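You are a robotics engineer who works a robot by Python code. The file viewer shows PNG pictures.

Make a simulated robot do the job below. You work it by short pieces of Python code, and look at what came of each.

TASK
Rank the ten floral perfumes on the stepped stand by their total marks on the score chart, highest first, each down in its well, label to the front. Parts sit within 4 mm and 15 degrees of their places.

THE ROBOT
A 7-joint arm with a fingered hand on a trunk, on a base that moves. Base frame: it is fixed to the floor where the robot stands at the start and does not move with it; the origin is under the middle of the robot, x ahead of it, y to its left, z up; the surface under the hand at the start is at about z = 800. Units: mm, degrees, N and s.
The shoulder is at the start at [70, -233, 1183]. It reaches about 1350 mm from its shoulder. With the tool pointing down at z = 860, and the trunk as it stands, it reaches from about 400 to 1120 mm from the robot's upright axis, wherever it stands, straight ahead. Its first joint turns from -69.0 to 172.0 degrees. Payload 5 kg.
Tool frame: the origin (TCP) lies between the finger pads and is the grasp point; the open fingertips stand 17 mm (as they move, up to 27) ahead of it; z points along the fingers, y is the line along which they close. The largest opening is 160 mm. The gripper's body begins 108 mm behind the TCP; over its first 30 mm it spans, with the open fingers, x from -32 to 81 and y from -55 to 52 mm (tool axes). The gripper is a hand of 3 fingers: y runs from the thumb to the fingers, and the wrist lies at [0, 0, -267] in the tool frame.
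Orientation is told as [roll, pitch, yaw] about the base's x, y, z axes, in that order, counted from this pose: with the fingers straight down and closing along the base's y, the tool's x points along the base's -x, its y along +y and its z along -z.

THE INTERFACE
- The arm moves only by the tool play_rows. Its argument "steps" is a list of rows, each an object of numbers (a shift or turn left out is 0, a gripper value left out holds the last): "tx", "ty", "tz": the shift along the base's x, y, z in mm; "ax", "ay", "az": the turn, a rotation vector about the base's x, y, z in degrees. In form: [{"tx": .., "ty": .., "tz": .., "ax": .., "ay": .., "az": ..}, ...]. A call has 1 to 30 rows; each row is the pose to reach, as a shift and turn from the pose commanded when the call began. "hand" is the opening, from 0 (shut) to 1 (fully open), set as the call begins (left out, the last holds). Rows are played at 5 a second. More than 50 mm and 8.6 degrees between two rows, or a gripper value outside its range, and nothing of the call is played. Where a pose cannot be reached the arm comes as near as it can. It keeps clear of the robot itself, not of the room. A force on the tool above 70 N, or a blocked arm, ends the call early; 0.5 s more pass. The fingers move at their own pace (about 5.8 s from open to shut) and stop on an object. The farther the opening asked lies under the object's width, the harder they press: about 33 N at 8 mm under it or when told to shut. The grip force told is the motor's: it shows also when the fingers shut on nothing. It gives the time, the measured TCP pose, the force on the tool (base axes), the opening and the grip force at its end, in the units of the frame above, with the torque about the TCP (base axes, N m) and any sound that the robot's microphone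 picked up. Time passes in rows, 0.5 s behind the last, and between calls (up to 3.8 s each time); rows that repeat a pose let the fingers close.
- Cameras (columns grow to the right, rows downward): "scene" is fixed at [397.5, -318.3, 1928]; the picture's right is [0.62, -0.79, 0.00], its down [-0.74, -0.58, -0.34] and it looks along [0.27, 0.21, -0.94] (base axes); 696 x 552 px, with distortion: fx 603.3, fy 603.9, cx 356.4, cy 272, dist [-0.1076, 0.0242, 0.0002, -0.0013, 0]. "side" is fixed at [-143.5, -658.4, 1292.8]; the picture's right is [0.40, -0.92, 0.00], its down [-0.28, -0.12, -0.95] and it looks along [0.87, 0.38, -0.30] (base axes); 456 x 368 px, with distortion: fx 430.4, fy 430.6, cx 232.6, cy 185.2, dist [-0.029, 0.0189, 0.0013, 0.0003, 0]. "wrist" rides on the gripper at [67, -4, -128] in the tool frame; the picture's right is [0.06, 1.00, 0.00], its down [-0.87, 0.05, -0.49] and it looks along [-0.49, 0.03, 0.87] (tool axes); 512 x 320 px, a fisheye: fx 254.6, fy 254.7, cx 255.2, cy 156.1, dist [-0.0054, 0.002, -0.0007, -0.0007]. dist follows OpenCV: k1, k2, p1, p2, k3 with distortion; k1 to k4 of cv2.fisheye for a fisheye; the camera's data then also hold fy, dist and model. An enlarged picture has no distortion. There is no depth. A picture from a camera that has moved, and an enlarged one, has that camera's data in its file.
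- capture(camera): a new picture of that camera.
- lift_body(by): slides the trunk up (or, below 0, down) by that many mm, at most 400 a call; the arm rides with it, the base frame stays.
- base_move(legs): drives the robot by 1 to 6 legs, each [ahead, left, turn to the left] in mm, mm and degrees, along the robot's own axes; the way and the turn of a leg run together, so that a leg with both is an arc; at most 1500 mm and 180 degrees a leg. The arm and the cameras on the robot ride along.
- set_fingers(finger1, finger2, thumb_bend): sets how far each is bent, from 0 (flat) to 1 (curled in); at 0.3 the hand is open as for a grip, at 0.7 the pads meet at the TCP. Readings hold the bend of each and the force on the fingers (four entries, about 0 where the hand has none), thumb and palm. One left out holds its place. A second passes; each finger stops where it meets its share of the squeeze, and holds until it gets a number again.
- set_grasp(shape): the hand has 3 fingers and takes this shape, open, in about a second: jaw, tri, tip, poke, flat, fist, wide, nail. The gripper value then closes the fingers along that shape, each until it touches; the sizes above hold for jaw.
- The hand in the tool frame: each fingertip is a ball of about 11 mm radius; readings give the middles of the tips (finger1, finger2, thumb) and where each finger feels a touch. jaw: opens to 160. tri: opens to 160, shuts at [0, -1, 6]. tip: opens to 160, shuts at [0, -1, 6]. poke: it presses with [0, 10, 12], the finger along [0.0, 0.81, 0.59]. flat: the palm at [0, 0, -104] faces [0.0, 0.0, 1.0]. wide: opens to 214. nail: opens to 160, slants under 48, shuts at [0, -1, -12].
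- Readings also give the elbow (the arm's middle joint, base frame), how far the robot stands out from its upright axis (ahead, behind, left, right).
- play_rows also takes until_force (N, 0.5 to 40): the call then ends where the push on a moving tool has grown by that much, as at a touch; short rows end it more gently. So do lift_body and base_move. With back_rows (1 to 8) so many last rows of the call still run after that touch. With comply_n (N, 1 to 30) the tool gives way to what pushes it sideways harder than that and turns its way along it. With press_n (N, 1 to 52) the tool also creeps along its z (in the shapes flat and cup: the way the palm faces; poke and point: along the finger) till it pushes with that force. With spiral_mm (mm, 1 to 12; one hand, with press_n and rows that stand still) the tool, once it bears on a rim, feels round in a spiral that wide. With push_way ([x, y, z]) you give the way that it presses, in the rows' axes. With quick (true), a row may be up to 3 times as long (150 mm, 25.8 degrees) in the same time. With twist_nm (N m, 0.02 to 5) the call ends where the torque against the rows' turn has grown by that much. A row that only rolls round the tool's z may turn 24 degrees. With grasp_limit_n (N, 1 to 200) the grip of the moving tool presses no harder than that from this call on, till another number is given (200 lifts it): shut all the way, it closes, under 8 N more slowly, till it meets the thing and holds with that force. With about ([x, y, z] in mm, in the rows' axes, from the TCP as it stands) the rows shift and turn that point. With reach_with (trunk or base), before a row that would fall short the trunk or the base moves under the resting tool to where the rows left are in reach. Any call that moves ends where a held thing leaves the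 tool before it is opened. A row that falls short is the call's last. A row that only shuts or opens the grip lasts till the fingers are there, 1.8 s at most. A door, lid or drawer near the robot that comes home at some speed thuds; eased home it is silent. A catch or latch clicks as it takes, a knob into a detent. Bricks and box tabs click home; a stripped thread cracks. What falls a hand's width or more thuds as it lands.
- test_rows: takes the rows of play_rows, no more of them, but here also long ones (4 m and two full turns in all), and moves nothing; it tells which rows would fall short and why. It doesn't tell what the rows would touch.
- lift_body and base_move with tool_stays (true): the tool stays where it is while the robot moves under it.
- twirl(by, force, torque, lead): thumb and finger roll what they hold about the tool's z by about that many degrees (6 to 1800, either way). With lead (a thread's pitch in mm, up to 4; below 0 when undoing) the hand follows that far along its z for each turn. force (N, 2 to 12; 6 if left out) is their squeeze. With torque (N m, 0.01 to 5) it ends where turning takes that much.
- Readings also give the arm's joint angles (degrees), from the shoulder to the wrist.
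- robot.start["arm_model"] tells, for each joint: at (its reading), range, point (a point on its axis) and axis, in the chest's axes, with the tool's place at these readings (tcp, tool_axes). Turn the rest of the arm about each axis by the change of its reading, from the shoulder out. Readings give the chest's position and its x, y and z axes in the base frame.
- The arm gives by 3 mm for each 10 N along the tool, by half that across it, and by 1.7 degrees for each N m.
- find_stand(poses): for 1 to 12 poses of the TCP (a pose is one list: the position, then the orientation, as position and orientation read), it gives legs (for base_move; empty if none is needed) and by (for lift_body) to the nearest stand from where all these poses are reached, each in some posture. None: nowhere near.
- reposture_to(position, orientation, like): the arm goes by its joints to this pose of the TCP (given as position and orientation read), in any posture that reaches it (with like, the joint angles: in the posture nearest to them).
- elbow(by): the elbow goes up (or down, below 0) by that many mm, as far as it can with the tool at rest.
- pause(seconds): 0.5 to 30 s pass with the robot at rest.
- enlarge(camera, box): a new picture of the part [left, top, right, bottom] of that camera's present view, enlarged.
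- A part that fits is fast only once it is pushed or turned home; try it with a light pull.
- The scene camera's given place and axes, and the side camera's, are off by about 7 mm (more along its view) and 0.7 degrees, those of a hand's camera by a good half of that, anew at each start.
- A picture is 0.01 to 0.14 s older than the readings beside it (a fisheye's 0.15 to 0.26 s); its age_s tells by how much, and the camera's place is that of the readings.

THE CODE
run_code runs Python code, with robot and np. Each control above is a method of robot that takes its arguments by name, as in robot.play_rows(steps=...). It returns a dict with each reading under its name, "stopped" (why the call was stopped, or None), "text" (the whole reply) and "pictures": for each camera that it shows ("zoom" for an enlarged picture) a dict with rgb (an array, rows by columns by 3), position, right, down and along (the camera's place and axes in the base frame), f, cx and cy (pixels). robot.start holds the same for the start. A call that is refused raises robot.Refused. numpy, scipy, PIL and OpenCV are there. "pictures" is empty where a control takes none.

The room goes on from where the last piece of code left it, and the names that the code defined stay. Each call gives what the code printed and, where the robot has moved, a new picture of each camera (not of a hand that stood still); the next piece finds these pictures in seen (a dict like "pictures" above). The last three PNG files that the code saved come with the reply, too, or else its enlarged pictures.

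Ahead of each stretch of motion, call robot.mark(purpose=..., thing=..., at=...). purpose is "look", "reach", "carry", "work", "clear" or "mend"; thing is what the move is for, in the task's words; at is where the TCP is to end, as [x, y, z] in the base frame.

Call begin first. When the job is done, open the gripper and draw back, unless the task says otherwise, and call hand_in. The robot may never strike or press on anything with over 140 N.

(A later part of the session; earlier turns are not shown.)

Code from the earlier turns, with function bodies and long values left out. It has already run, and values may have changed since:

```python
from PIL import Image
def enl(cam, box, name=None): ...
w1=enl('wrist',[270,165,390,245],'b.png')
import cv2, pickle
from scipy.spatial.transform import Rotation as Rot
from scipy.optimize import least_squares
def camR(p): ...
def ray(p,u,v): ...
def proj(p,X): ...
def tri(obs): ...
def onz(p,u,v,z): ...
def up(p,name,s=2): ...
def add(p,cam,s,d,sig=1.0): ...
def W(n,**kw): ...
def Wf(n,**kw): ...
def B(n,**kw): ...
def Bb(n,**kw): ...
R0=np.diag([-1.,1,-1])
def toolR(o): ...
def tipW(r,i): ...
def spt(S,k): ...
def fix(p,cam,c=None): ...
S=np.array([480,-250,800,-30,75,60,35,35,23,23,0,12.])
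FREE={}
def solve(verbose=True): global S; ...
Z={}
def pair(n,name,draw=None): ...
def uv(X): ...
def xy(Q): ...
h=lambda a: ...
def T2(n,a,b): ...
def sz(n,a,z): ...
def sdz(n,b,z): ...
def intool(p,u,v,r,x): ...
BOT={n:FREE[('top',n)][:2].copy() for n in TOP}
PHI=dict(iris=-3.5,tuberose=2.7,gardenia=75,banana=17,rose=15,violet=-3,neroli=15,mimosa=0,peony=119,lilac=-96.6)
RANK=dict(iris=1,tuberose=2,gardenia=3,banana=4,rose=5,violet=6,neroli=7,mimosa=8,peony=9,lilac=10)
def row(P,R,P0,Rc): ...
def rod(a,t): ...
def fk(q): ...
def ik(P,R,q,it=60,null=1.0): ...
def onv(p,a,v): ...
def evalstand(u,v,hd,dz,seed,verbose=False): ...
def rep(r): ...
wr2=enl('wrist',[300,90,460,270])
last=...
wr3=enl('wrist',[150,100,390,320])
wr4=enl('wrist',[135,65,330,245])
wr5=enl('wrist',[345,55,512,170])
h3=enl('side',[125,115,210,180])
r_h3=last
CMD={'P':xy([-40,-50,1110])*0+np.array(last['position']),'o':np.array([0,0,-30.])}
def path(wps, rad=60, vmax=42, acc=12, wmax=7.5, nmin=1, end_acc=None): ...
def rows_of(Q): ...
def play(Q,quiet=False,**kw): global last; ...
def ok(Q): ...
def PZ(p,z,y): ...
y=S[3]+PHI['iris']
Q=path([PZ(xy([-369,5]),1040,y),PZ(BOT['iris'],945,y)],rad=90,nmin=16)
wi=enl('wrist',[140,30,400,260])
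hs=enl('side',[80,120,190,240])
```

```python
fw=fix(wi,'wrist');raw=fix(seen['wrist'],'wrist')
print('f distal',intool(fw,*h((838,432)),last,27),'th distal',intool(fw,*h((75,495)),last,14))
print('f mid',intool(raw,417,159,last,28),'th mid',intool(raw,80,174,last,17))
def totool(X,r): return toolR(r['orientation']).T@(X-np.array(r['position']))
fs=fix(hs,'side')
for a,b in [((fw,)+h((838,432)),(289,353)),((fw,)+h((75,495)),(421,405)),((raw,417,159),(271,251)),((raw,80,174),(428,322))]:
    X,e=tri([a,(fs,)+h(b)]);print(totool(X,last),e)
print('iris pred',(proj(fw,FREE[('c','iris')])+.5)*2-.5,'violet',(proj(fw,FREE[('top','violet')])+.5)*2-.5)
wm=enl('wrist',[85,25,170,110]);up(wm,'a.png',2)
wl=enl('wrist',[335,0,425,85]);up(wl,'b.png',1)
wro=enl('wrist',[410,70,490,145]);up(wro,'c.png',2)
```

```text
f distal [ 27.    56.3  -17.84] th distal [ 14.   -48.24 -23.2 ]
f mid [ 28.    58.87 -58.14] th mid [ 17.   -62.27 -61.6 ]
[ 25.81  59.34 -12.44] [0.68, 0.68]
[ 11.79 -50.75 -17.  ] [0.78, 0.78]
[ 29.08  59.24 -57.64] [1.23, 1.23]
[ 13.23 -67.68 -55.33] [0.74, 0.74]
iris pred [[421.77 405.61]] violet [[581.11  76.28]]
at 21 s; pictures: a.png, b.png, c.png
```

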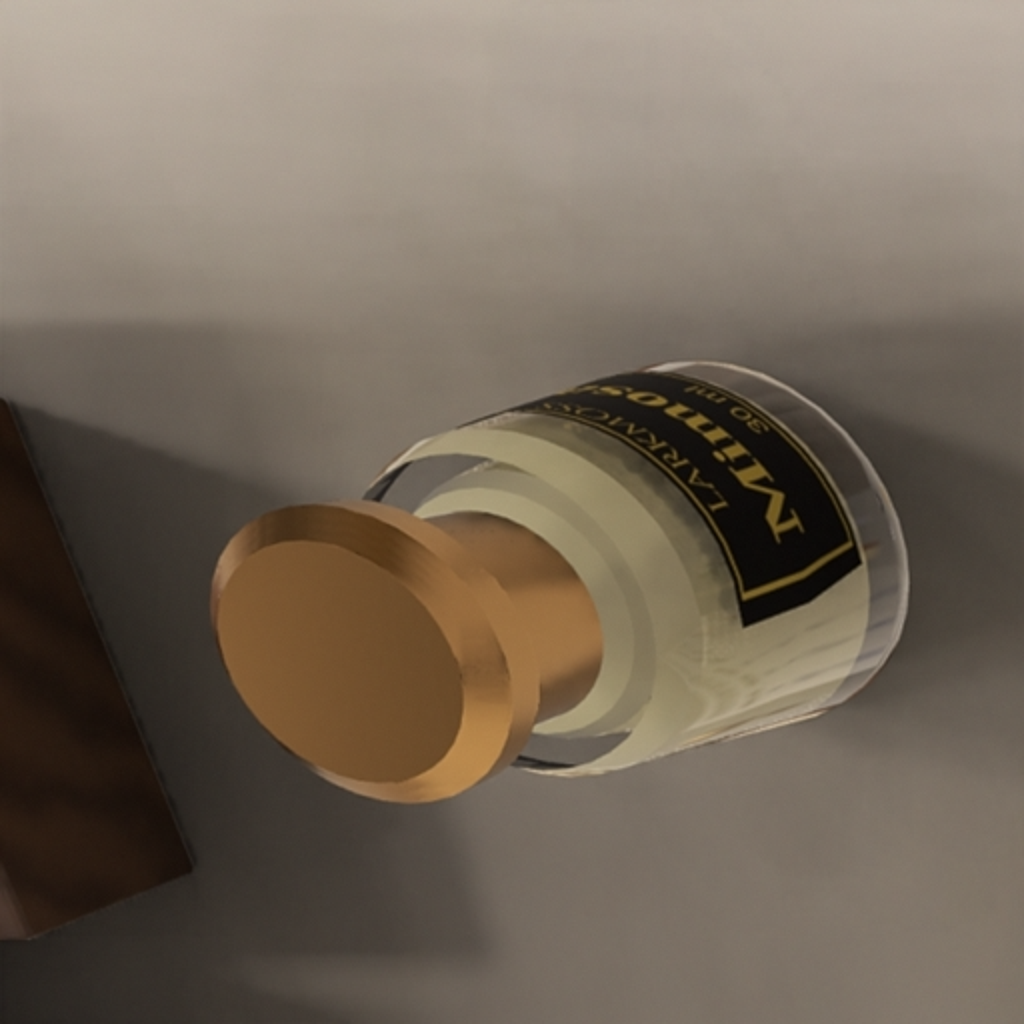

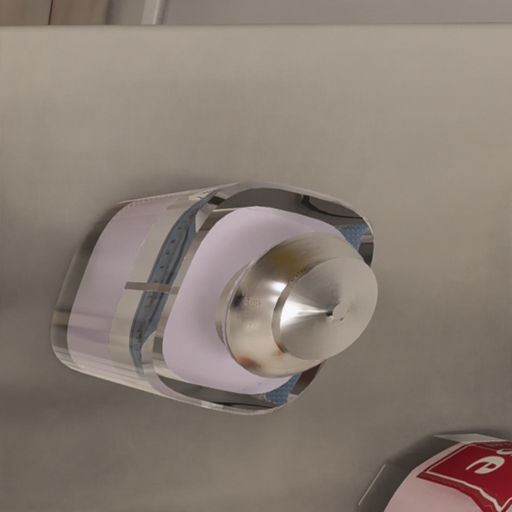

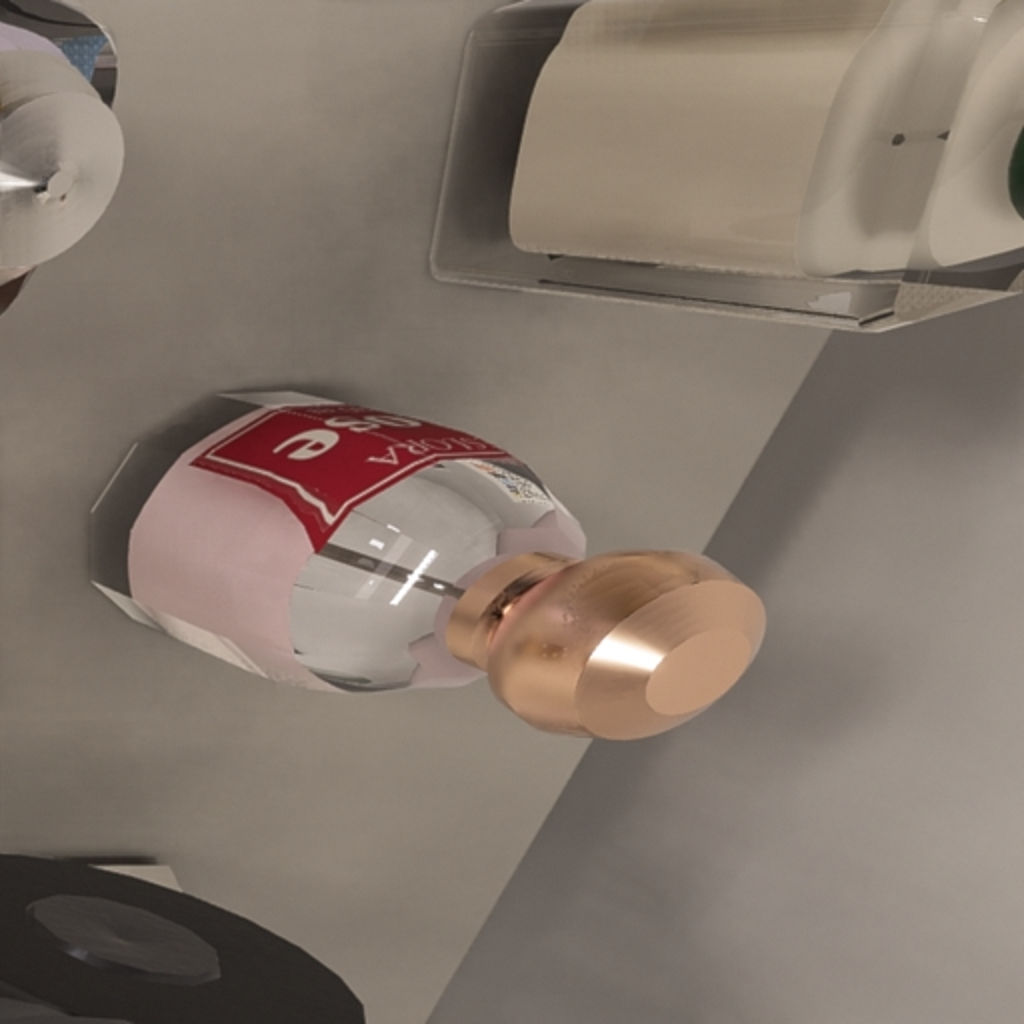

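```python
def sync():
    CMD['P']=np.array(last['position'],float);o=np.array(last['orientation'],float)
    o[2]+=360*np.round((CMD['o'][2]-o[2])/360);CMD['o']=o
def hold(n): return np.array([np.r_[CMD['P'],CMD['o']]]*n)
sync()
play(path([PZ(BOT['iris'],848,y)],end_acc=7))
play(hold(2),hand=0,grasp_limit_n=12);print(last['text'])
G={'iris':last}
```

```text
t 22.8 stop None pos [702.3, 1.6, 849.1] uv [-370.54   19.39  849.1 ] ori [0.1, 0.1, -31.6] F [0.6, 0.2, -0.5] w 62.7 0.0 
 q [85.0, 13.6, -119.1, 104.5, -61.7, -12.1, 92.7] elbow [   3.   34. 1415.] 
t 24.5 stop None pos [701.8, 1.2, 848.7] uv [-369.95   19.14  848.7 ] ori [0.1, 0.1, -31.6] F [-0.5, 0.3, -0.5] w 37.8 11.9 
 q [85.0, 13.7, -119.1, 104.5, -61.6, -12.2, 92.6] elbow [   3.   34. 1415.] 
t: 24.5
position: [701.8, 1.2, 848.7]
orientation: [0.1, 0.1, -31.6]
force: [-0.5, 0.3, -0.5]
mean force: [-0.32, -0.14, 0.14]
wrist_torque: [0.02, 0.04, 0.01]
grip_width: 37.8
grip_force: 11.9
shape: jaw
bend: [0.6, 0.6, 0.61]
finger forces: [5.7, 5.0, 0.0, 0.0, 11.1, 0.0]
fingertips: [[14.7, 31.3, 6.2], [-14.6, 29.8, 6.8], [0.6, -30.2, 5.0]]
touch: [[13.8, 22.1, 6.4], [-13.2, 22.1, 5.7], [1.8, -19.8, 4.5]]
joint angles: [85.0, 13.7, -119.1, 104.5, -61.6, -12.2, 92.6]
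elbow: [539.6, -335.2, 1414.9]
joints allow a turn about the tool's z of: [80.0, -270.0]
trunk travel left (down, up): [-873.0, 67.0]
robot x, y, heading: [145.5, 250.6, -27.7]
stands out: [702.0, 280.0, 280.0, 421.0]
chest position: [153.2, 244.1, 1482.7]
chest axes: [[0.8835, -0.4685, -0.0049], [0.4685, 0.8835, 0.0022], [0.0033, -0.0042, 1.0]]
at 25 s; pictures: scene, wrist, side
```

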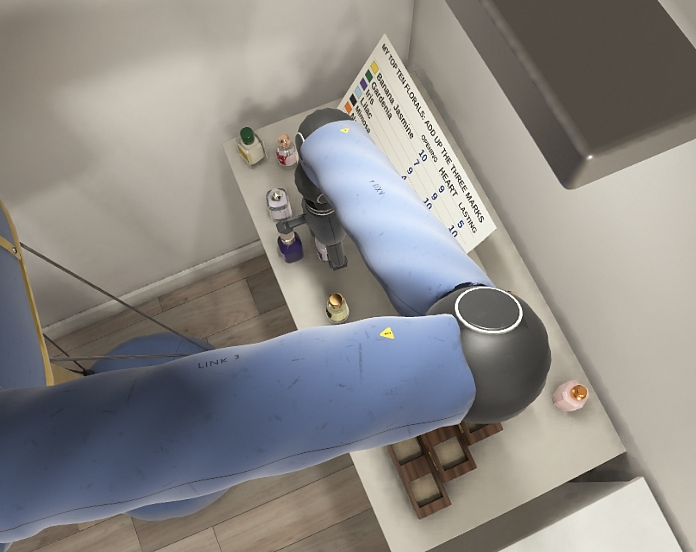

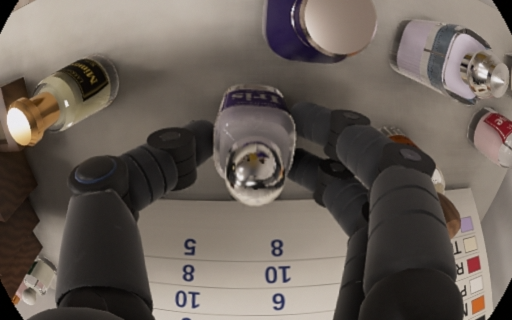

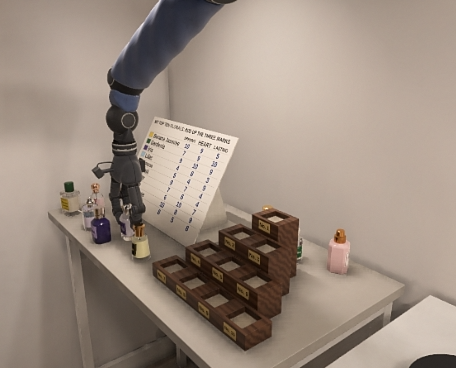

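```python
def wellpose(n,off,yaw,dz):
    # off: bottle base centre in the tool frame; dz: height of base over the well floor
    w=spt(S,('f',RANK[n],'C'))+[0,0,dz]
    return np.r_[w-toolR([0,0,yaw])@np.array(off),0,0,yaw]
off=totool(np.r_[BOT['iris'],S[2]],last);print(off);off[1]=0.6
tgt=wellpose('iris',off,S[3],20)
robot.mark(purpose='carry',thing='Iris perfume',at=[float(a) for a in wellpose('iris',off,S[3],0)[:3]])
Q=path([PZ(BOT['iris'],975,y),PZ(xy([-130,70]),1025,S[3]),tgt+[0,0,40,0,0,0],tgt],rad=[50,80,30],end_acc=7);print(len(Q))
if ok(Q): play(Q);print(last['touch'])
def zoomat(cam,X,half,name=None,s=2):
    p0=robot.capture(camera=cam)['pictures'][cam]
    c=proj(fix(p0,cam),X)[0];H,Wd=p0['rgb'].shape[:2]
    b=[max(0,c[0]-half),max(0,c[1]-half),min(Wd,c[0]+half),min(H,c[1]+half)]
    p=fix(enl(cam,[int(a) for a in b]),cam)
    if name: up(p,name,s)
    return p
def poly(im,p,X,s,col,closed=True):
    q=((proj(p,X)+.5)*s-.5)*16
    cv2.polylines(im,[q.round().astype(np.int32)],closed,col,1,cv2.LINE_AA,4)
def ring(c,z,a,yaw,e=2):
    t=np.linspace(0,2*np.pi,72,endpoint=False);r=a/(np.abs(np.cos(t))**e+np.abs(np.sin(t))**e)**(1/e);t=t+np.radians(yaw)
    return np.c_[c[0]+r*np.cos(t),c[1]+r*np.sin(t),np.full(72,z)]
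def check(n,off,e=4,hb=55,hc=80.4,rc=13,byaw=None,a=21):
    Bc=np.array(last['position'])+toolR(last['orientation'])@np.array(off);byaw=S[3] if byaw is None else byaw
    print('base vs well floor',uv(Bc)-uv(spt(S,('f',RANK[n],'C'))));out={}
    for cam,half,f,s in(('wrist',100,'a.png',2),('side',30,'b.png',2),('scene',30,'c.png',1)):
        p=zoomat(cam,Bc+[0,0,30],half);im=cv2.resize(p['rgb'],None,fx=s,fy=s,interpolation=cv2.INTER_CUBIC)
        poly(im,p,ring(Bc,Bc[2],a,byaw,e),s,(0,255,0));poly(im,p,ring(Bc,Bc[2]+hb,a,byaw,e),s,(0,255,255));poly(im,p,ring(Bc,Bc[2]+hc,rc,0),s,(255,0,255))
        poly(im,p,[spt(S,('w',RANK[n],c)) for c in('FL','FR','BR','BL')],s,(255,0,0))
        Image.fromarray(im).save(f);out[cam]=p
    return out
ck=check('iris',off)
```

```text
[-0.61 -0.78 48.38]
18
t 28.6 stop None pos [673.6, -403.8, 995.5] uv [  0.97 184.17 995.5 ] ori [0.1, 0.0, -28.0] F [-0.7, -0.9, -2.3] w 36.8 11.9 
 q [100.4, 44.1, -122.3, 98.8, -64.1, 3.4, 53.3] elbow [ 272.  -95. 1542.] 
[[13.9, 21.7, 6.5], [-9.7, 22.4, 6.0], [1.9, -19.5, 5.2]]
base vs well floor [ 0.29 -0.66 21.91]
at 29 s; pictures: scene, wrist, side, a.png, b.png, c.png
```

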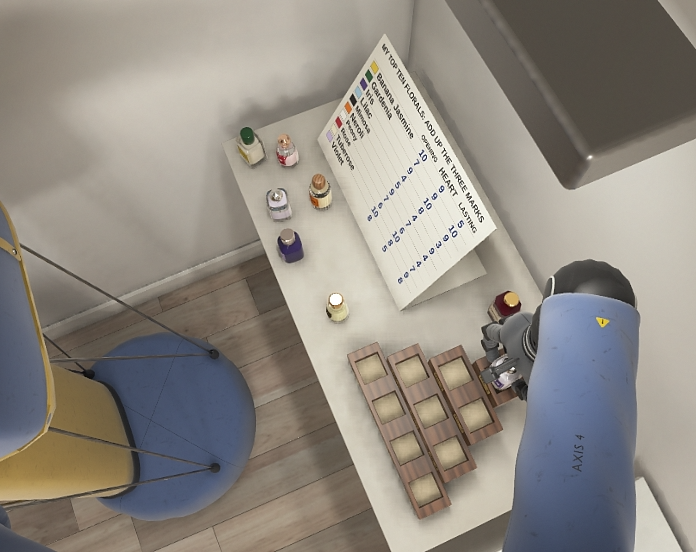

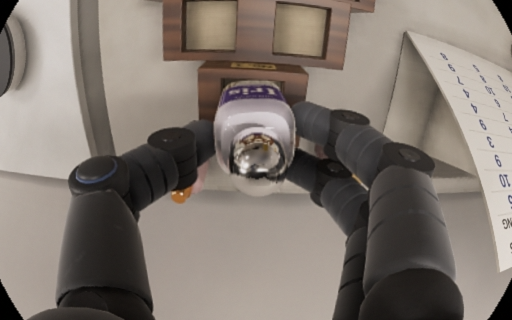

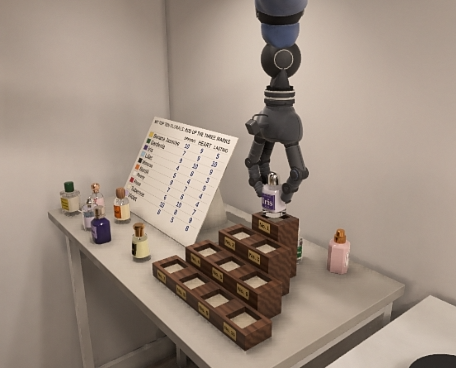

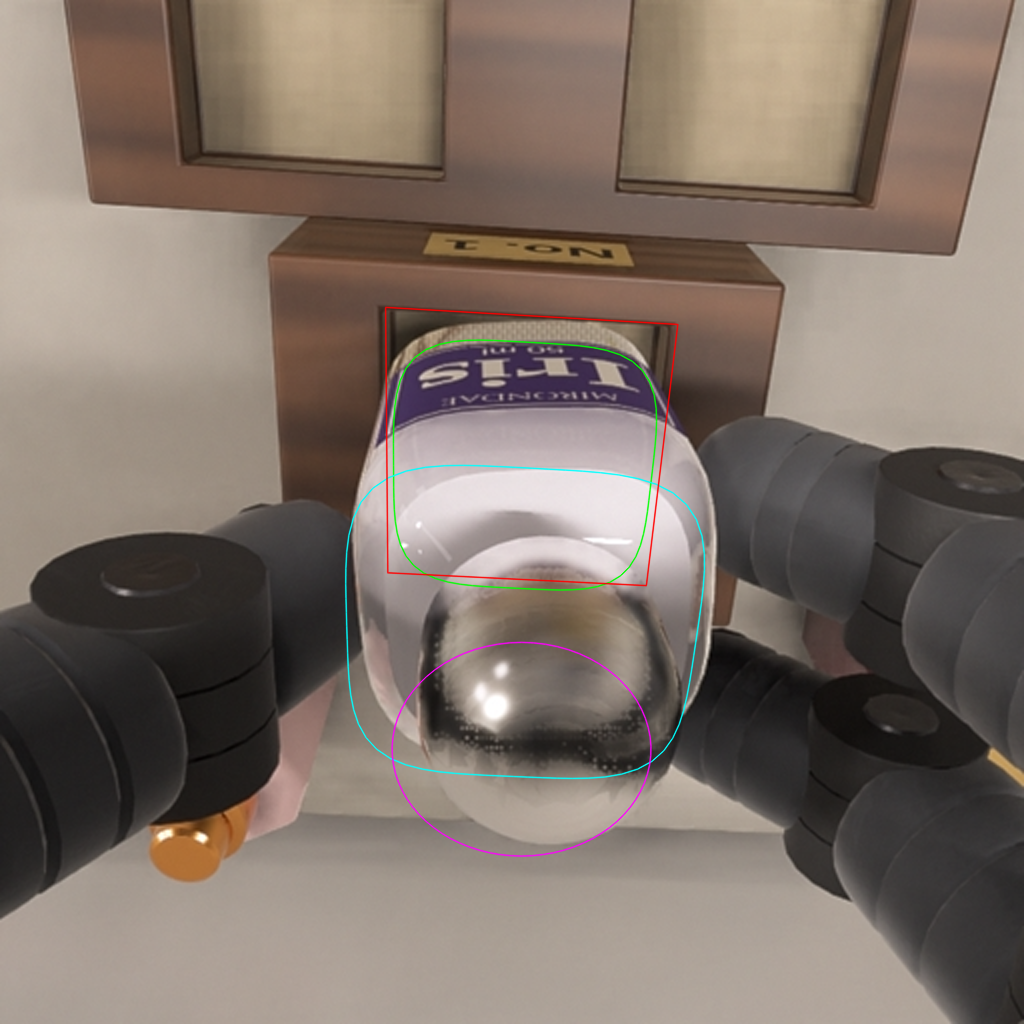

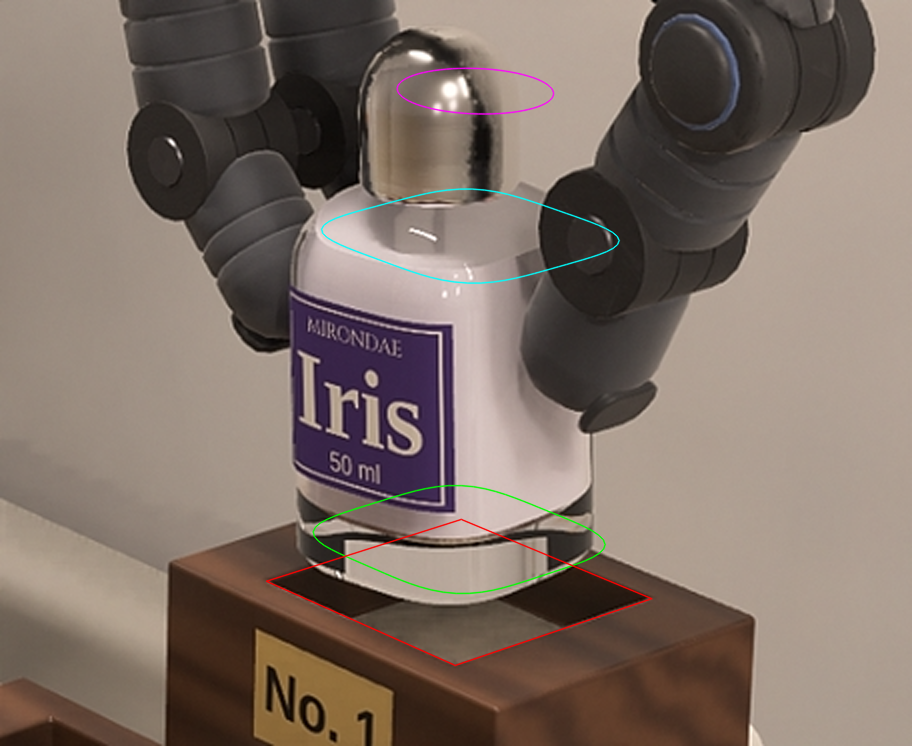

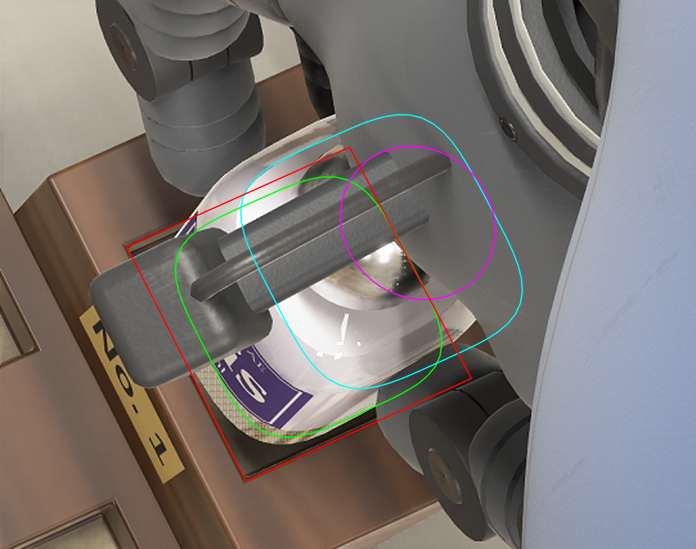

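```python
def fitring(obs,c0,a=21,e=4,yaw0=None,fa=False):
    yaw0=S[3] if yaw0 is None else yaw0
    def res(x):
        out=[]
        for p,s,pts in obs:
            for U in pts:
                u,v=(np.array(U)+.5)/s-.5
                q=proj(p,ring(x[:2],x[2],x[4],x[3],e));A=q;Bq=np.roll(q,-1,0);d=Bq-A
                t=np.clip((([u,v]-A)*d).sum(1)/(d*d).sum(1),0,1);D=np.linalg.norm(A+t[:,None]*d-[u,v],axis=1);i=D.argmin()
                w=[u,v]-A[i];out.append(D[i]*np.sign(d[i,0]*w[1]-d[i,1]*w[0]))
        return np.r_[out,(x[2]-c0[2])/1.0,(x[3]-yaw0)/8,(x[4]-a)/.5]
    r=least_squares(res,np.r_[c0,yaw0,a]);return r.x,np.abs(r.fun).max()
Bc=np.array(last['position'])+toolR(last['orientation'])@off
x,e=fitring([(ck['wrist'],2,[(410,345),(440,328),(480,321),(530,319),(580,321),(620,332),(645,355)]),(ck['side'],2,[(305,562),(345,581),(400,599),(440,604),(480,602),(540,585),(585,562)]),(ck['scene'],1,[(215,402),(245,432),(280,444),(320,439)])],Bc,e=3.5)
wf=uv(spt(S,('f',1,'C')))
print(uv(x[:3])-wf,x[3]-S[3],x[4],e)
X,e=tri([(ck['wrist'],)+h((551,703)),(ck['side'],)+h((432,100))]);print(uv(X)-wf,e)
print(last['text'])
```

```text
[ 0.07 -3.19 20.09] 5.927063689996345 21.49474557757234 2.5823623364139623
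[ -2.65  -6.94 101.35] [0.57, 0.57]
t: 28.6
position: [673.6, -403.8, 995.5]
orientation: [0.1, 0.0, -28.0]
force: [-0.7, -0.9, -2.3]
wrist_torque: [0.03, 0.03, 0.0]
grip_width: 36.8
grip_force: 11.9
shape: jaw
bend: [0.6, 0.61, 0.61]
finger forces: [6.4, 4.3, 0.0, 0.0, 10.0, 0.0]
fingertips: [[14.7, 31.3, 6.2], [-14.7, 27.7, 6.2], [0.1, -29.0, 5.2]]
touch: [[13.9, 21.7, 6.5], [-9.7, 22.4, 6.0], [1.9, -19.5, 5.2]]
joint angles: [100.4, 44.1, -122.3, 98.8, -64.1, 3.4, 53.3]
elbow: [300.3, -511.9, 1542.4]
joints allow a turn about the tool's z of: [120.0, -230.0]
trunk travel left (down, up): [-873.0, 67.0]
robot x, y, heading: [145.5, 250.5, -27.7]
stands out: [835.0, 280.0, 280.0, 708.0]
chest position: [150.9, 241.9, 1485.8]
chest axes: [[0.8834, -0.4685, -0.0049], [0.4685, 0.8834, 0.0044], [0.0023, -0.0062, 1.0]]
at 29 s; pictures: none, as the robot has not moved
```

```python
def lower(n,base,axis,dphi,sink=2.5,F=3):
    # base, axis: measured bottle base centre and up-direction; dphi: its label's error
    sync();R=toolR(CMD['o']);axis=np.array(axis)/np.linalg.norm(axis)
    D=Rot.from_rotvec([0,0,-np.radians(dphi)]).as_matrix()@Rot.from_rotvec(np.cross(axis,[0,0,1])).as_matrix()
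    o=Rot.from_matrix(D@R@R0).as_euler('xyz',degrees=True);o[2]+=360*np.round((CMD['o'][2]-o[2])/360)
    wf=spt(S,('f',RANK[n],'C'));P=wf+D@(CMD['P']-base);h0=base[2]-wf[2]
    cur=np.r_[CMD['P'],CMD['o']];T=np.r_[P,o];ez=np.array([0,0,1,0,0,0.])
    h1=min(h0-1,16)
    Q=[cur*.35+.65*(T+ez*(h0+h1)/2),T+ez*h1]+[T+ez*z for z in (13,9.5,6,3,1,-1,-sink)]
    r=play(np.array(Q),until_force=F)
    print('base height over floor',r['position'][2]-P[2],'xy err',uv(r['position'])[:2]-uv(P)[:2]);return r
lower('iris',x[:3],X-x[:3],3.5)
zoomat('side',spt(S,('f',1,'C'))+[0,0,40],30,'a.png');print(last['text'])
```

```text
t 30.7 stop stopped in row 8: the force on the tool changed by as much as was asked; the commanded pose now lies on the row's line, as far along as the tool got pos [678.1, -410.3, 975.0] uv [  4.6  191.19 975.  ] ori [2.2, 2.4, -31.3] F [-0.1, 1.4, -1.0] w 36.9 12.6 
 q [98.1, 43.7, -121.4, 95.1, -63.6, 6.4, 54.1] elbow [ 265.  -91. 1524.] 
base height over floor -0.21170231579969823 xy err [1.77 1.69]
t: 30.7
position: [678.1, -410.3, 975.0]
orientation: [2.2, 2.4, -31.3]
force: [-0.1, 1.4, -1.0]
wrist_torque: [-0.01, 0.0, 0.02]
grip_width: 36.9
grip_force: 12.6
shape: jaw
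bend: [0.6, 0.61, 0.61]
finger forces: [7.7, 4.6, 0.1, 0.1, 11.2, 0.0]
fingertips: [[14.9, 30.2, 6.5], [-14.7, 27.7, 6.2], [0.1, -29.0, 5.2]]
touch: [[14.4, 21.9, 6.4], [-9.8, 21.7, 5.8], [1.7, -19.6, 4.8]]
joint angles: [98.1, 43.7, -121.4, 95.1, -63.6, 6.4, 54.1]
elbow: [306.9, -508.4, 1524.4]
joints allow a turn about the tool's z of: [120.0, -230.0]
trunk travel left (down, up): [-876.0, 64.0]
robot x, y, heading: [145.5, 250.6, -27.7]
stands out: [853.0, 280.0, 280.0, 705.0]
chest position: [150.8, 241.6, 1485.6]
chest axes: [[0.8835, -0.4684, -0.0049], [0.4684, 0.8835, 0.0046], [0.0022, -0.0063, 1.0]]
stopped in row 8: the force on the tool changed by as much as was asked; the commanded pose now lies on the row's line, as far along as the tool got
at 31 s; pictures: scene, wrist, side, a.png
```

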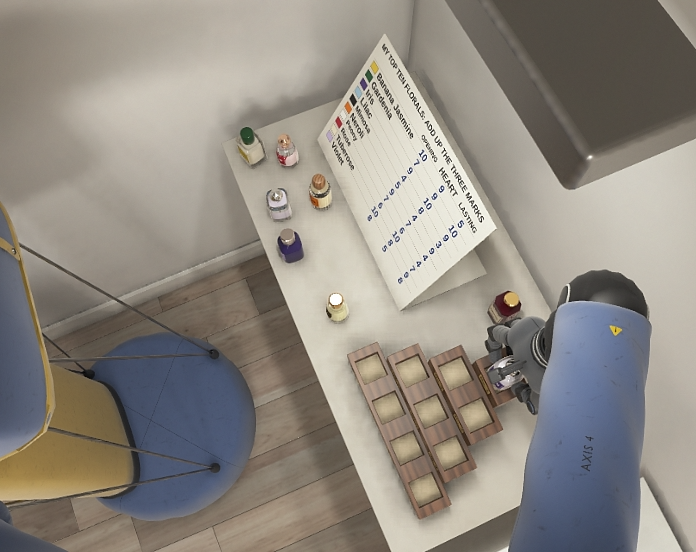

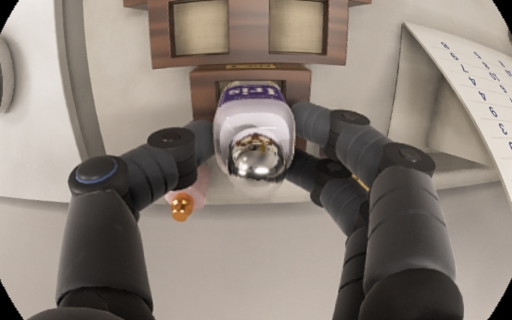

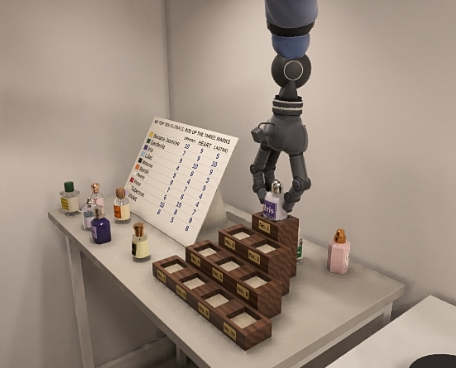

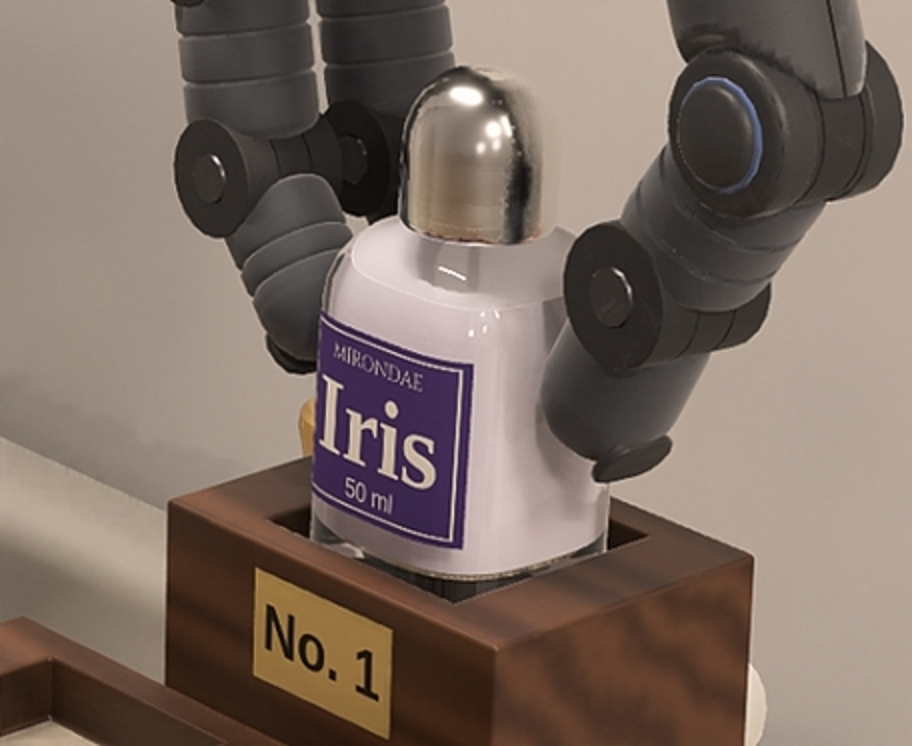

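```python
pz=zoomat('side',spt(S,('f',1,'C'))+[0,0,40],30);raw=fix(seen['wrist'],'wrist')
for a,b in [((raw,349,116),(207,177)),((raw,168,134),(611,297)),((raw,96,171),(722,152))]:
    X_,e=tri([a,(pz,)+h(b)]);print(totool(X_,last),e)
print(intool(raw,411,155,last,28))
print('leg',uv(onz(fix(wr3,'wrist'),*h((650,458)),S[2])),uv(onz(fix(wr3,'wrist'),*h((697,210)),S[2])))
pz2=zoomat('side',np.array(last['position'])+[0,0,90],60,'a.png');
for k in ('TR',): print(uv(tri([(fix(robot.start['pictures']['scene'],'scene'),)+h((992,457)),(fix(robot.start['pictures']['side'],'side'),)+h((476,275))])[0]))
```

```text
[ 26.72  49.24 -14.42] [1.09, 1.09]
[ 14.04 -38.37 -19.83] [0.03, 0.03]
[ 13.53 -59.99 -52.1 ] [1.04, 1.04]
[ 28.    59.52 -55.62]
leg [-202.46  293.9   800.31] [-200.76   99.97  800.31]
[-201.27  246.07 1068.12]
at 31 s; pictures: a.png
```

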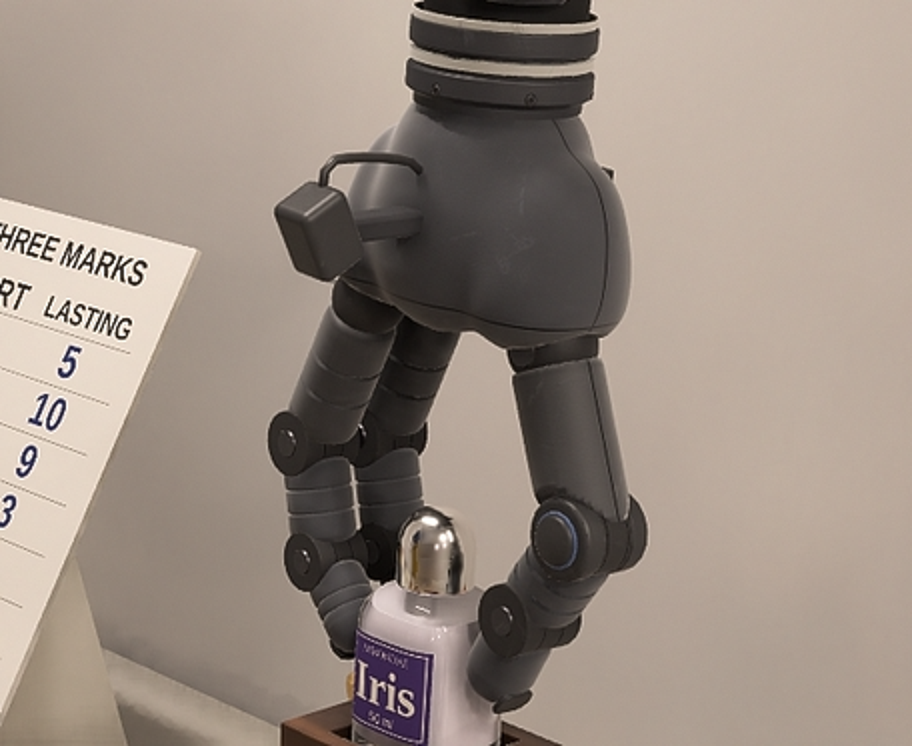

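```python
def handpts(w):
    I=lambda a:np.interp(w,[0,38,63,160],a);out=[]
    f=[(w/2+11,6,11.5),(I([35,49.3,58,85.5]),I([-12,-14.4,-14.5,-19]),12),(I([52,57,59.5,71]),-56,13.5),(35,-110,13)]
    t=[(-w/2-12.5,5,13),(-I([26,40.4,50.3,85]),-19.5,14),(-I([53,61,67,80]),-55,16),(-35,-108,15)]
    for ch,xs in((f,(15,-15)),(t,(0,))):
        ch=np.array(ch)
        for x in xs:
            for i in range(3):
                for s in np.linspace(0,1,6):
                    c=ch[i]*(1-s)+ch[i+1]*s;out.append((x,c[0],c[1],c[2]))
            for i in(1,2):
                for dx in(-5,5): out.append((x+dx,*ch[i]))
    for x in(-17,17):
        for yy in(-38,-13,13,38):
            for z in(-122,-148): out.append((x,yy,z,19))
    out+=[(69,-4,-134,17),(72,-4,-146,16),(45,-4,-142,11),(-42,0,-135,17),(-42,0,-155,17)]+[(0,0,z,40) for z in(-185,-210,-235,-267)]
    return np.array(out)
# body height, total height, cap radius, squareness (corner radius)
DIM=dict(iris=(66,93,13,11),tuberose=(74,102,14,12),gardenia=(60,87,14,21),banana=(71,97,14.5,3),rose=(65,92,13.5,21),violet=(67,93,13.5,11),neroli=(70,100,13.5,21),mimosa=(60,88,13.5,21),peony=(72,98,13,12),lilac=(67,92,13,11))
POS={n:(uv(np.r_[BOT[n],S[2]]),PHI[n]) for n in RANK}
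def sbox(P,c,hs,rr=0):
    d=np.abs(P-c)-hs;d2=np.linalg.norm(np.maximum(d[:,:2]+rr,0),axis=1)+np.minimum((d[:,:2]+rr).max(1),0)-rr
    D=np.c_[d2,d[:,2]];return np.linalg.norm(np.maximum(D,0),axis=1)+np.minimum(D.max(1),0)
def env(P,pos):
    o={'table':P[:,2]-S[2],'wall':388-P[:,1],'lwall':P[:,0]+765}
    for r in range(4): o['step%d'%r]=sbox(P,[0,r*S[5],S[2]],[(4-r)*S[4]/2+S[10],S[5]/2,S[6]+r*S[7]])
    A=np.array([[100,800.],[246,1069],[294,800]]);Q=P[:,1:];ds=[]
    for a,b in((A[0],A[1]),(A[1],A[2])):
        t=np.clip((Q-a)@(b-a)/((b-a)@(b-a)),0,1);ds.append(np.linalg.norm(Q-a-t[:,None]*(b-a),axis=1))
    o['chart']=np.hypot(np.min(ds,0),np.maximum(np.abs(P[:,0]+413)-213,0))
    for n,(c,ph) in pos.items():
        hb,ht,rc,cr=DIM[n];L=(P-c)@rod([0,0,1],np.radians(ph))
        o[n]=np.minimum(sbox(L,[0,0,hb/2],[21.3,21.3,hb/2],cr),sbox(L,[0,0,ht/2],[rc,rc,ht/2],rc))
    return o
def uvs(X):
    t=np.radians(S[3]);d=X[:,:2]-S[:2];return np.c_[d@[np.sin(t),-np.cos(t)],d@[np.cos(t),np.sin(t)],X[:,2]]
def clear(Q,w,skip=(),pos=None,held=None,k=3):
    pos={n:v for n,v in (pos or POS).items() if n not in skip};Q=np.atleast_2d(Q);best={}
    ws=np.broadcast_to(w,len(Q)).astype(float)
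    if len(Q)>1:
        t=np.arange(0,len(Q)-.99,.25);ws=np.interp(t,np.arange(len(Q)),ws);Q=np.array([np.interp(t,np.arange(len(Q)),Q[:,j]) for j in range(6)]).T
    for q,wi_ in zip(Q,ws):
        H=handpts(wi_)
        if held is not None: H=np.vstack([H,[(held[0]+a,held[1]+b,held[2]-z,5) for a in(-17,0,17) for b in(-17,0,17) for z in(5,20,35,50)]])
        P=uvs(q[:3]+H[:,:3]@toolR(q[3:]).T)
        for n,d in env(P,pos).items(): best[n]=min(best.get(n,1e9),(d-H[:,3]).min())
    return [(n,round(float(d),1)) for n,d in sorted(best.items(),key=lambda a:a[1])[:k]]
def inwell(n): return (uv(spt(S,('f',RANK[n],'C'))),0)
pos=dict(POS)
for n in RANK:
    hb,ht,rc,cr=DIM[n];b=np.r_[BOT[n],S[2]];wf=spt(S,('f',RANK[n],'C'));print(n)
    for nm,hh_,wp,wr in(('body',hb-14,54,48),('cap',ht-13,38,32)):
        for g in(0,90,180,-90):
            print('  ',nm,g,clear(PZ(b,b[2]+hh_+6,S[3]+PHI[n]+g),wp,[n],pos,k=1),clear(PZ(wf,wf[2]+hh_+6,S[3]+g),wr,[n],pos,k=2))
    pos[n]=inwell(n)
```

```text
iris
   body 0 [('violet', 20.5)] [('step3', 28.0), ('step2', 65.4)]
   body 90 [('violet', -11.9)] [('step3', 28.3), ('step2', 63.7)]
   body 180 [('neroli', 24.5)] [('step3', 28.0), ('step2', 65.4)]
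   body -90 [('violet', -2.3)] [('step3', 28.3), ('step2', 63.2)]
   cap 0 [('violet', 24.0)] [('step3', 56.0), ('step2', 92.9)]
   cap 90 [('violet', -1.4)] [('step3', 56.0), ('step2', 91.8)]
   cap 180 [('violet', 37.1)] [('step3', 56.0), ('step2', 92.9)]
   cap -90 [('violet', 11.9)] [('step3', 56.0), ('step2', 91.3)]
tuberose
   body 0 [('chart', 11.8)] [('step3', 20.8), ('iris', 21.5)]
   body 90 [('chart', 25.9)] [('iris', -0.2), ('step3', 0.7)]
   body 180 [('chart', 1.3)] [('iris', 8.7), ('step3', 8.9)]
   body -90 [('chart', -0.4)] [('iris', -14.2), ('step3', 1.2)]
   cap 0 [('chart', 12.4)] [('iris', 23.9), ('step3', 39.7)]
   cap 90 [('chart', 28.0)] [('iris', 7.0), ('step3', 29.8)]
   cap 180 [('chart', 5.4)] [('iris', 9.9), ('step3', 33.1)]
   cap -90 [('chart', 3.1)] [('iris', -5.5), ('step3', 30.4)]
gardenia
   body 0 [('step3', -25.9)] [('tuberose', -8.2), ('step3', 4.4)]
   body 90 [('step3', 1.4)] [('step3', -13.3), ('iris', -2.0)]
   body 180 [('step3', -28.7)] [('tuberose', -11.1), ('step3', 17.9)]
   body -90 [('iris', -8.3)] [('iris', -14.2), ('step3', -12.8)]
   cap 0 [('step3', -21.3)] [('tuberose', 6.6), ('iris', 8.5)]
   cap 90 [('step3', 1.8)] [('iris', 2.3), ('step3', 14.8)]
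   cap 180 [('step3', -21.2)] [('tuberose', 6.1), ('iris', 21.5)]
   cap -90 [('iris', 2.4)] [('iris', -13.2), ('step3', 15.5)]
banana
   body 0 [('rose', 16.8)] [('step2', 19.7), ('tuberose', 21.5)]
   body 90 [('rose', 19.9)] [('step2', -2.3), ('tuberose', -0.5)]
   body 180 [('rose', 3.7)] [('step2', 7.1), ('tuberose', 8.8)]
   body -90 [('rose', 6.8)] [('tuberose', -14.2), ('step2', -1.8)]
   cap 0 [('rose', 24.9)] [('tuberose', 21.5), ('step2', 35.8)]
   cap 90 [('rose', 27.7)] [('tuberose', 2.6), ('step2', 24.8)]
   cap 180 [('rose', 9.8)] [('tuberose', 8.5), ('step2', 28.5)]
   cap -90 [('rose', 13.0)] [('tuberose', -12.8), ('step2', 25.4)]
rose
   body 0 [('neroli', 29.6)] [('banana', -7.9), ('step2', 4.8)]
   body 90 [('table', 39.0)] [('step2', -8.3), ('tuberose', -2.9)]
   body 180 [('neroli', 34.4)] [('banana', -7.3), ('step2', 4.8)]
   body -90 [('table', 39.0)] [('tuberose', -14.2), ('gardenia', -12.3)]
   cap 0 [('neroli', 46.0)] [('banana', 6.3), ('tuberose', 8.5)]
   cap 90 [('lilac', 52.2)] [('tuberose', 2.6), ('gardenia', 8.1)]
   cap 180 [('neroli', 46.8)] [('gardenia', 9.5), ('banana', 11.3)]
   cap -90 [('chart', 57.9)] [('tuberose', -12.8), ('gardenia', -7.4)]
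violet
   body 0 [('lilac', 6.1)] [('rose', -1.7), ('step2', 5.4)]
   body 90 [('table', 41.0)] [('step2', -6.3), ('gardenia', 2.9)]
   body 180 [('lilac', 9.4)] [('rose', -3.4), ('step2', 18.6)]
   body -90 [('table', 41.0)] [('gardenia', -12.3), ('step2', -5.8)]
   cap 0 [('lilac', 20.7)] [('rose', 8.8), ('gardenia', 9.7)]
   cap 90 [('lilac', 52.4)] [('gardenia', 8.5), ('step2', 20.8)]
   cap 180 [('lilac', 27.6)] [('rose', 15.8), ('gardenia', 23.0)]
   cap -90 [('lilac', 48.2)] [('gardenia', -6.5), ('step2', 21.4)]
neroli
   body 0 [('lilac', 27.1)] [('step1', 19.4), ('banana', 21.5)]
   body 90 [('lilac', -0.2)] [('step1', -3.3), ('banana', -1.2)]
   body 180 [('chart', 38.8)] [('step1', 6.6), ('banana', 8.5)]
   body -90 [('lilac', 11.0)] [('banana', -14.2), ('step1', -2.8)]
   cap 0 [('lilac', 34.5)] [('banana', 22.1), ('step1', 38.1)]
   cap 90 [('lilac', 13.7)] [('banana', 1.0), ('step1', 27.8)]
   cap 180 [('lilac', 46.8)] [('banana', 8.5), ('step1', 31.3)]
   cap -90 [('lilac', 27.3)] [('banana', -11.2), ('step1', 28.4)]
mimosa
   body 0 [('neroli', 32.6)] [('neroli', -6.1), ('step1', 4.4)]
   body 90 [('table', 34.0)] [('step1', -13.3), ('banana', -3.2)]
   body 180 [('table', 34.0)] [('neroli', -10.6), ('step1', 4.4)]
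   body -90 [('table', 34.0)] [('banana', -14.2), ('step1', -12.8)]
   cap 0 [('neroli', 43.3)] [('neroli', 7.2), ('banana', 8.5)]
   cap 90 [('table', 63.0)] [('banana', -0.3), ('rose', 6.1)]
   cap 180 [('neroli', 48.2)] [('neroli', 8.3), ('rose', 9.2)]
   cap -90 [('table', 63.0)] [('banana', -14.2), ('rose', -9.3)]
peony
   body 0 [('wall', 1.5)] [('mimosa', 1.8), ('step1', 7.7)]
   body 90 [('wall', -0.4)] [('step1', -1.3), ('violet', -0.2)]
   body 180 [('wall', 2.2)] [('mimosa', 1.2), ('step1', 7.7)]
   body -90 [('wall', 22.9)] [('violet', -14.2), ('rose', -12.3)]
   cap 0 [('wall', 4.9)] [('rose', 9.7), ('mimosa', 13.6)]
   cap 90 [('wall', -0.4)] [('violet', 4.2), ('rose', 8.5)]
   cap 180 [('wall', 3.6)] [('violet', 8.7), ('mimosa', 19.3)]
   cap -90 [('wall', 22.9)] [('violet', -9.2), ('rose', -6.5)]
lilac
   body 0 [('table', 41.0)] [('peony', -7.7), ('step1', 5.4)]
   body 90 [('table', 41.0)] [('step1', -6.3), ('violet', -0.2)]
   body 180 [('table', 41.0)] [('peony', -5.7), ('step1', 18.6)]
   body -90 [('table', 41.0)] [('violet', -14.2), ('step1', -5.8)]
   cap 0 [('table', 67.0)] [('peony', 7.7), ('violet', 8.5)]
   cap 90 [('table', 67.0)] [('violet', 2.4), ('step1', 19.8)]
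   cap 180 [('table', 67.0)] [('peony', 12.1), ('violet', 21.6)]
   cap -90 [('table', 67.0)] [('violet', -13.2), ('step1', 20.4)]
at 31 s; pictures: none, as the robot has not moved
```

```python
def release(n,w):
    robot.mark(purpose='clear',thing=NAME[n],at=[float(a) for a in CMD['P']+[0,0,80]])
    POS[n]=inwell(n);return play(hold(1),hand=w/160)
NAME={n:n.capitalize()+' perfume' for n in RANK};NAME['banana']='Banana Jasmine perfume'
release('iris',57)
n='tuberose';y=S[3]+PHI[n];b=BOT[n]-toolR([0,0,y])[:2,1]*0.5
Q=path([PZ(CMD['P'],1062,S[3]),PZ(xy([-108,272]),1062,y),PZ(b,960,y),PZ(b,858,y)],rad=[28,50,30],end_acc=7)
print(len(Q),clear(Q,57,k=5))
robot.mark(purpose='reach',thing=NAME[n],at=[*map(float,b),858])
if ok(Q) and clear(Q,57)[0][1]>2: play(Q)
pz=zoomat('wrist',np.r_[BOT[n],850],110,'a.png');print((proj(pz,FREE[('top',n)])+.5)*2-.5)
zoomat('side',spt(S,('f',1,'C'))+[0,0,40],30,'b.png');
```

```text
t 32.0 stop None pos [677.9, -410.3, 975.4] uv [  4.7  191.02 975.4 ] ori [2.1, 2.4, -31.5] F [-0.4, -0.4, 0.0] w 55.4 0.1 
 q [98.1, 43.8, -121.4, 95.1, -63.7, 6.4, 54.1] elbow [ 265.  -91. 1524.] 
15 [('iris', 2.9), ('tuberose', 6.7), ('chart', 10.7), ('gardenia', 17.7), ('step3', 24.6)]
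t 35.6 stop None pos [809.4, -339.7, 857.2] uv [-119.33  274.05  857.2 ] ori [-0.3, 0.0, -25.4] F [-0.4, -0.4, 0.5] w 55.9 0.1 
 q [88.1, 26.2, -122.0, 77.4, -57.7, 4.6, 50.6] elbow [ 121.   -0. 1448.] 
[[510.95 756.41]]
at 36 s; pictures: scene, wrist, side, a.png, b.png
```

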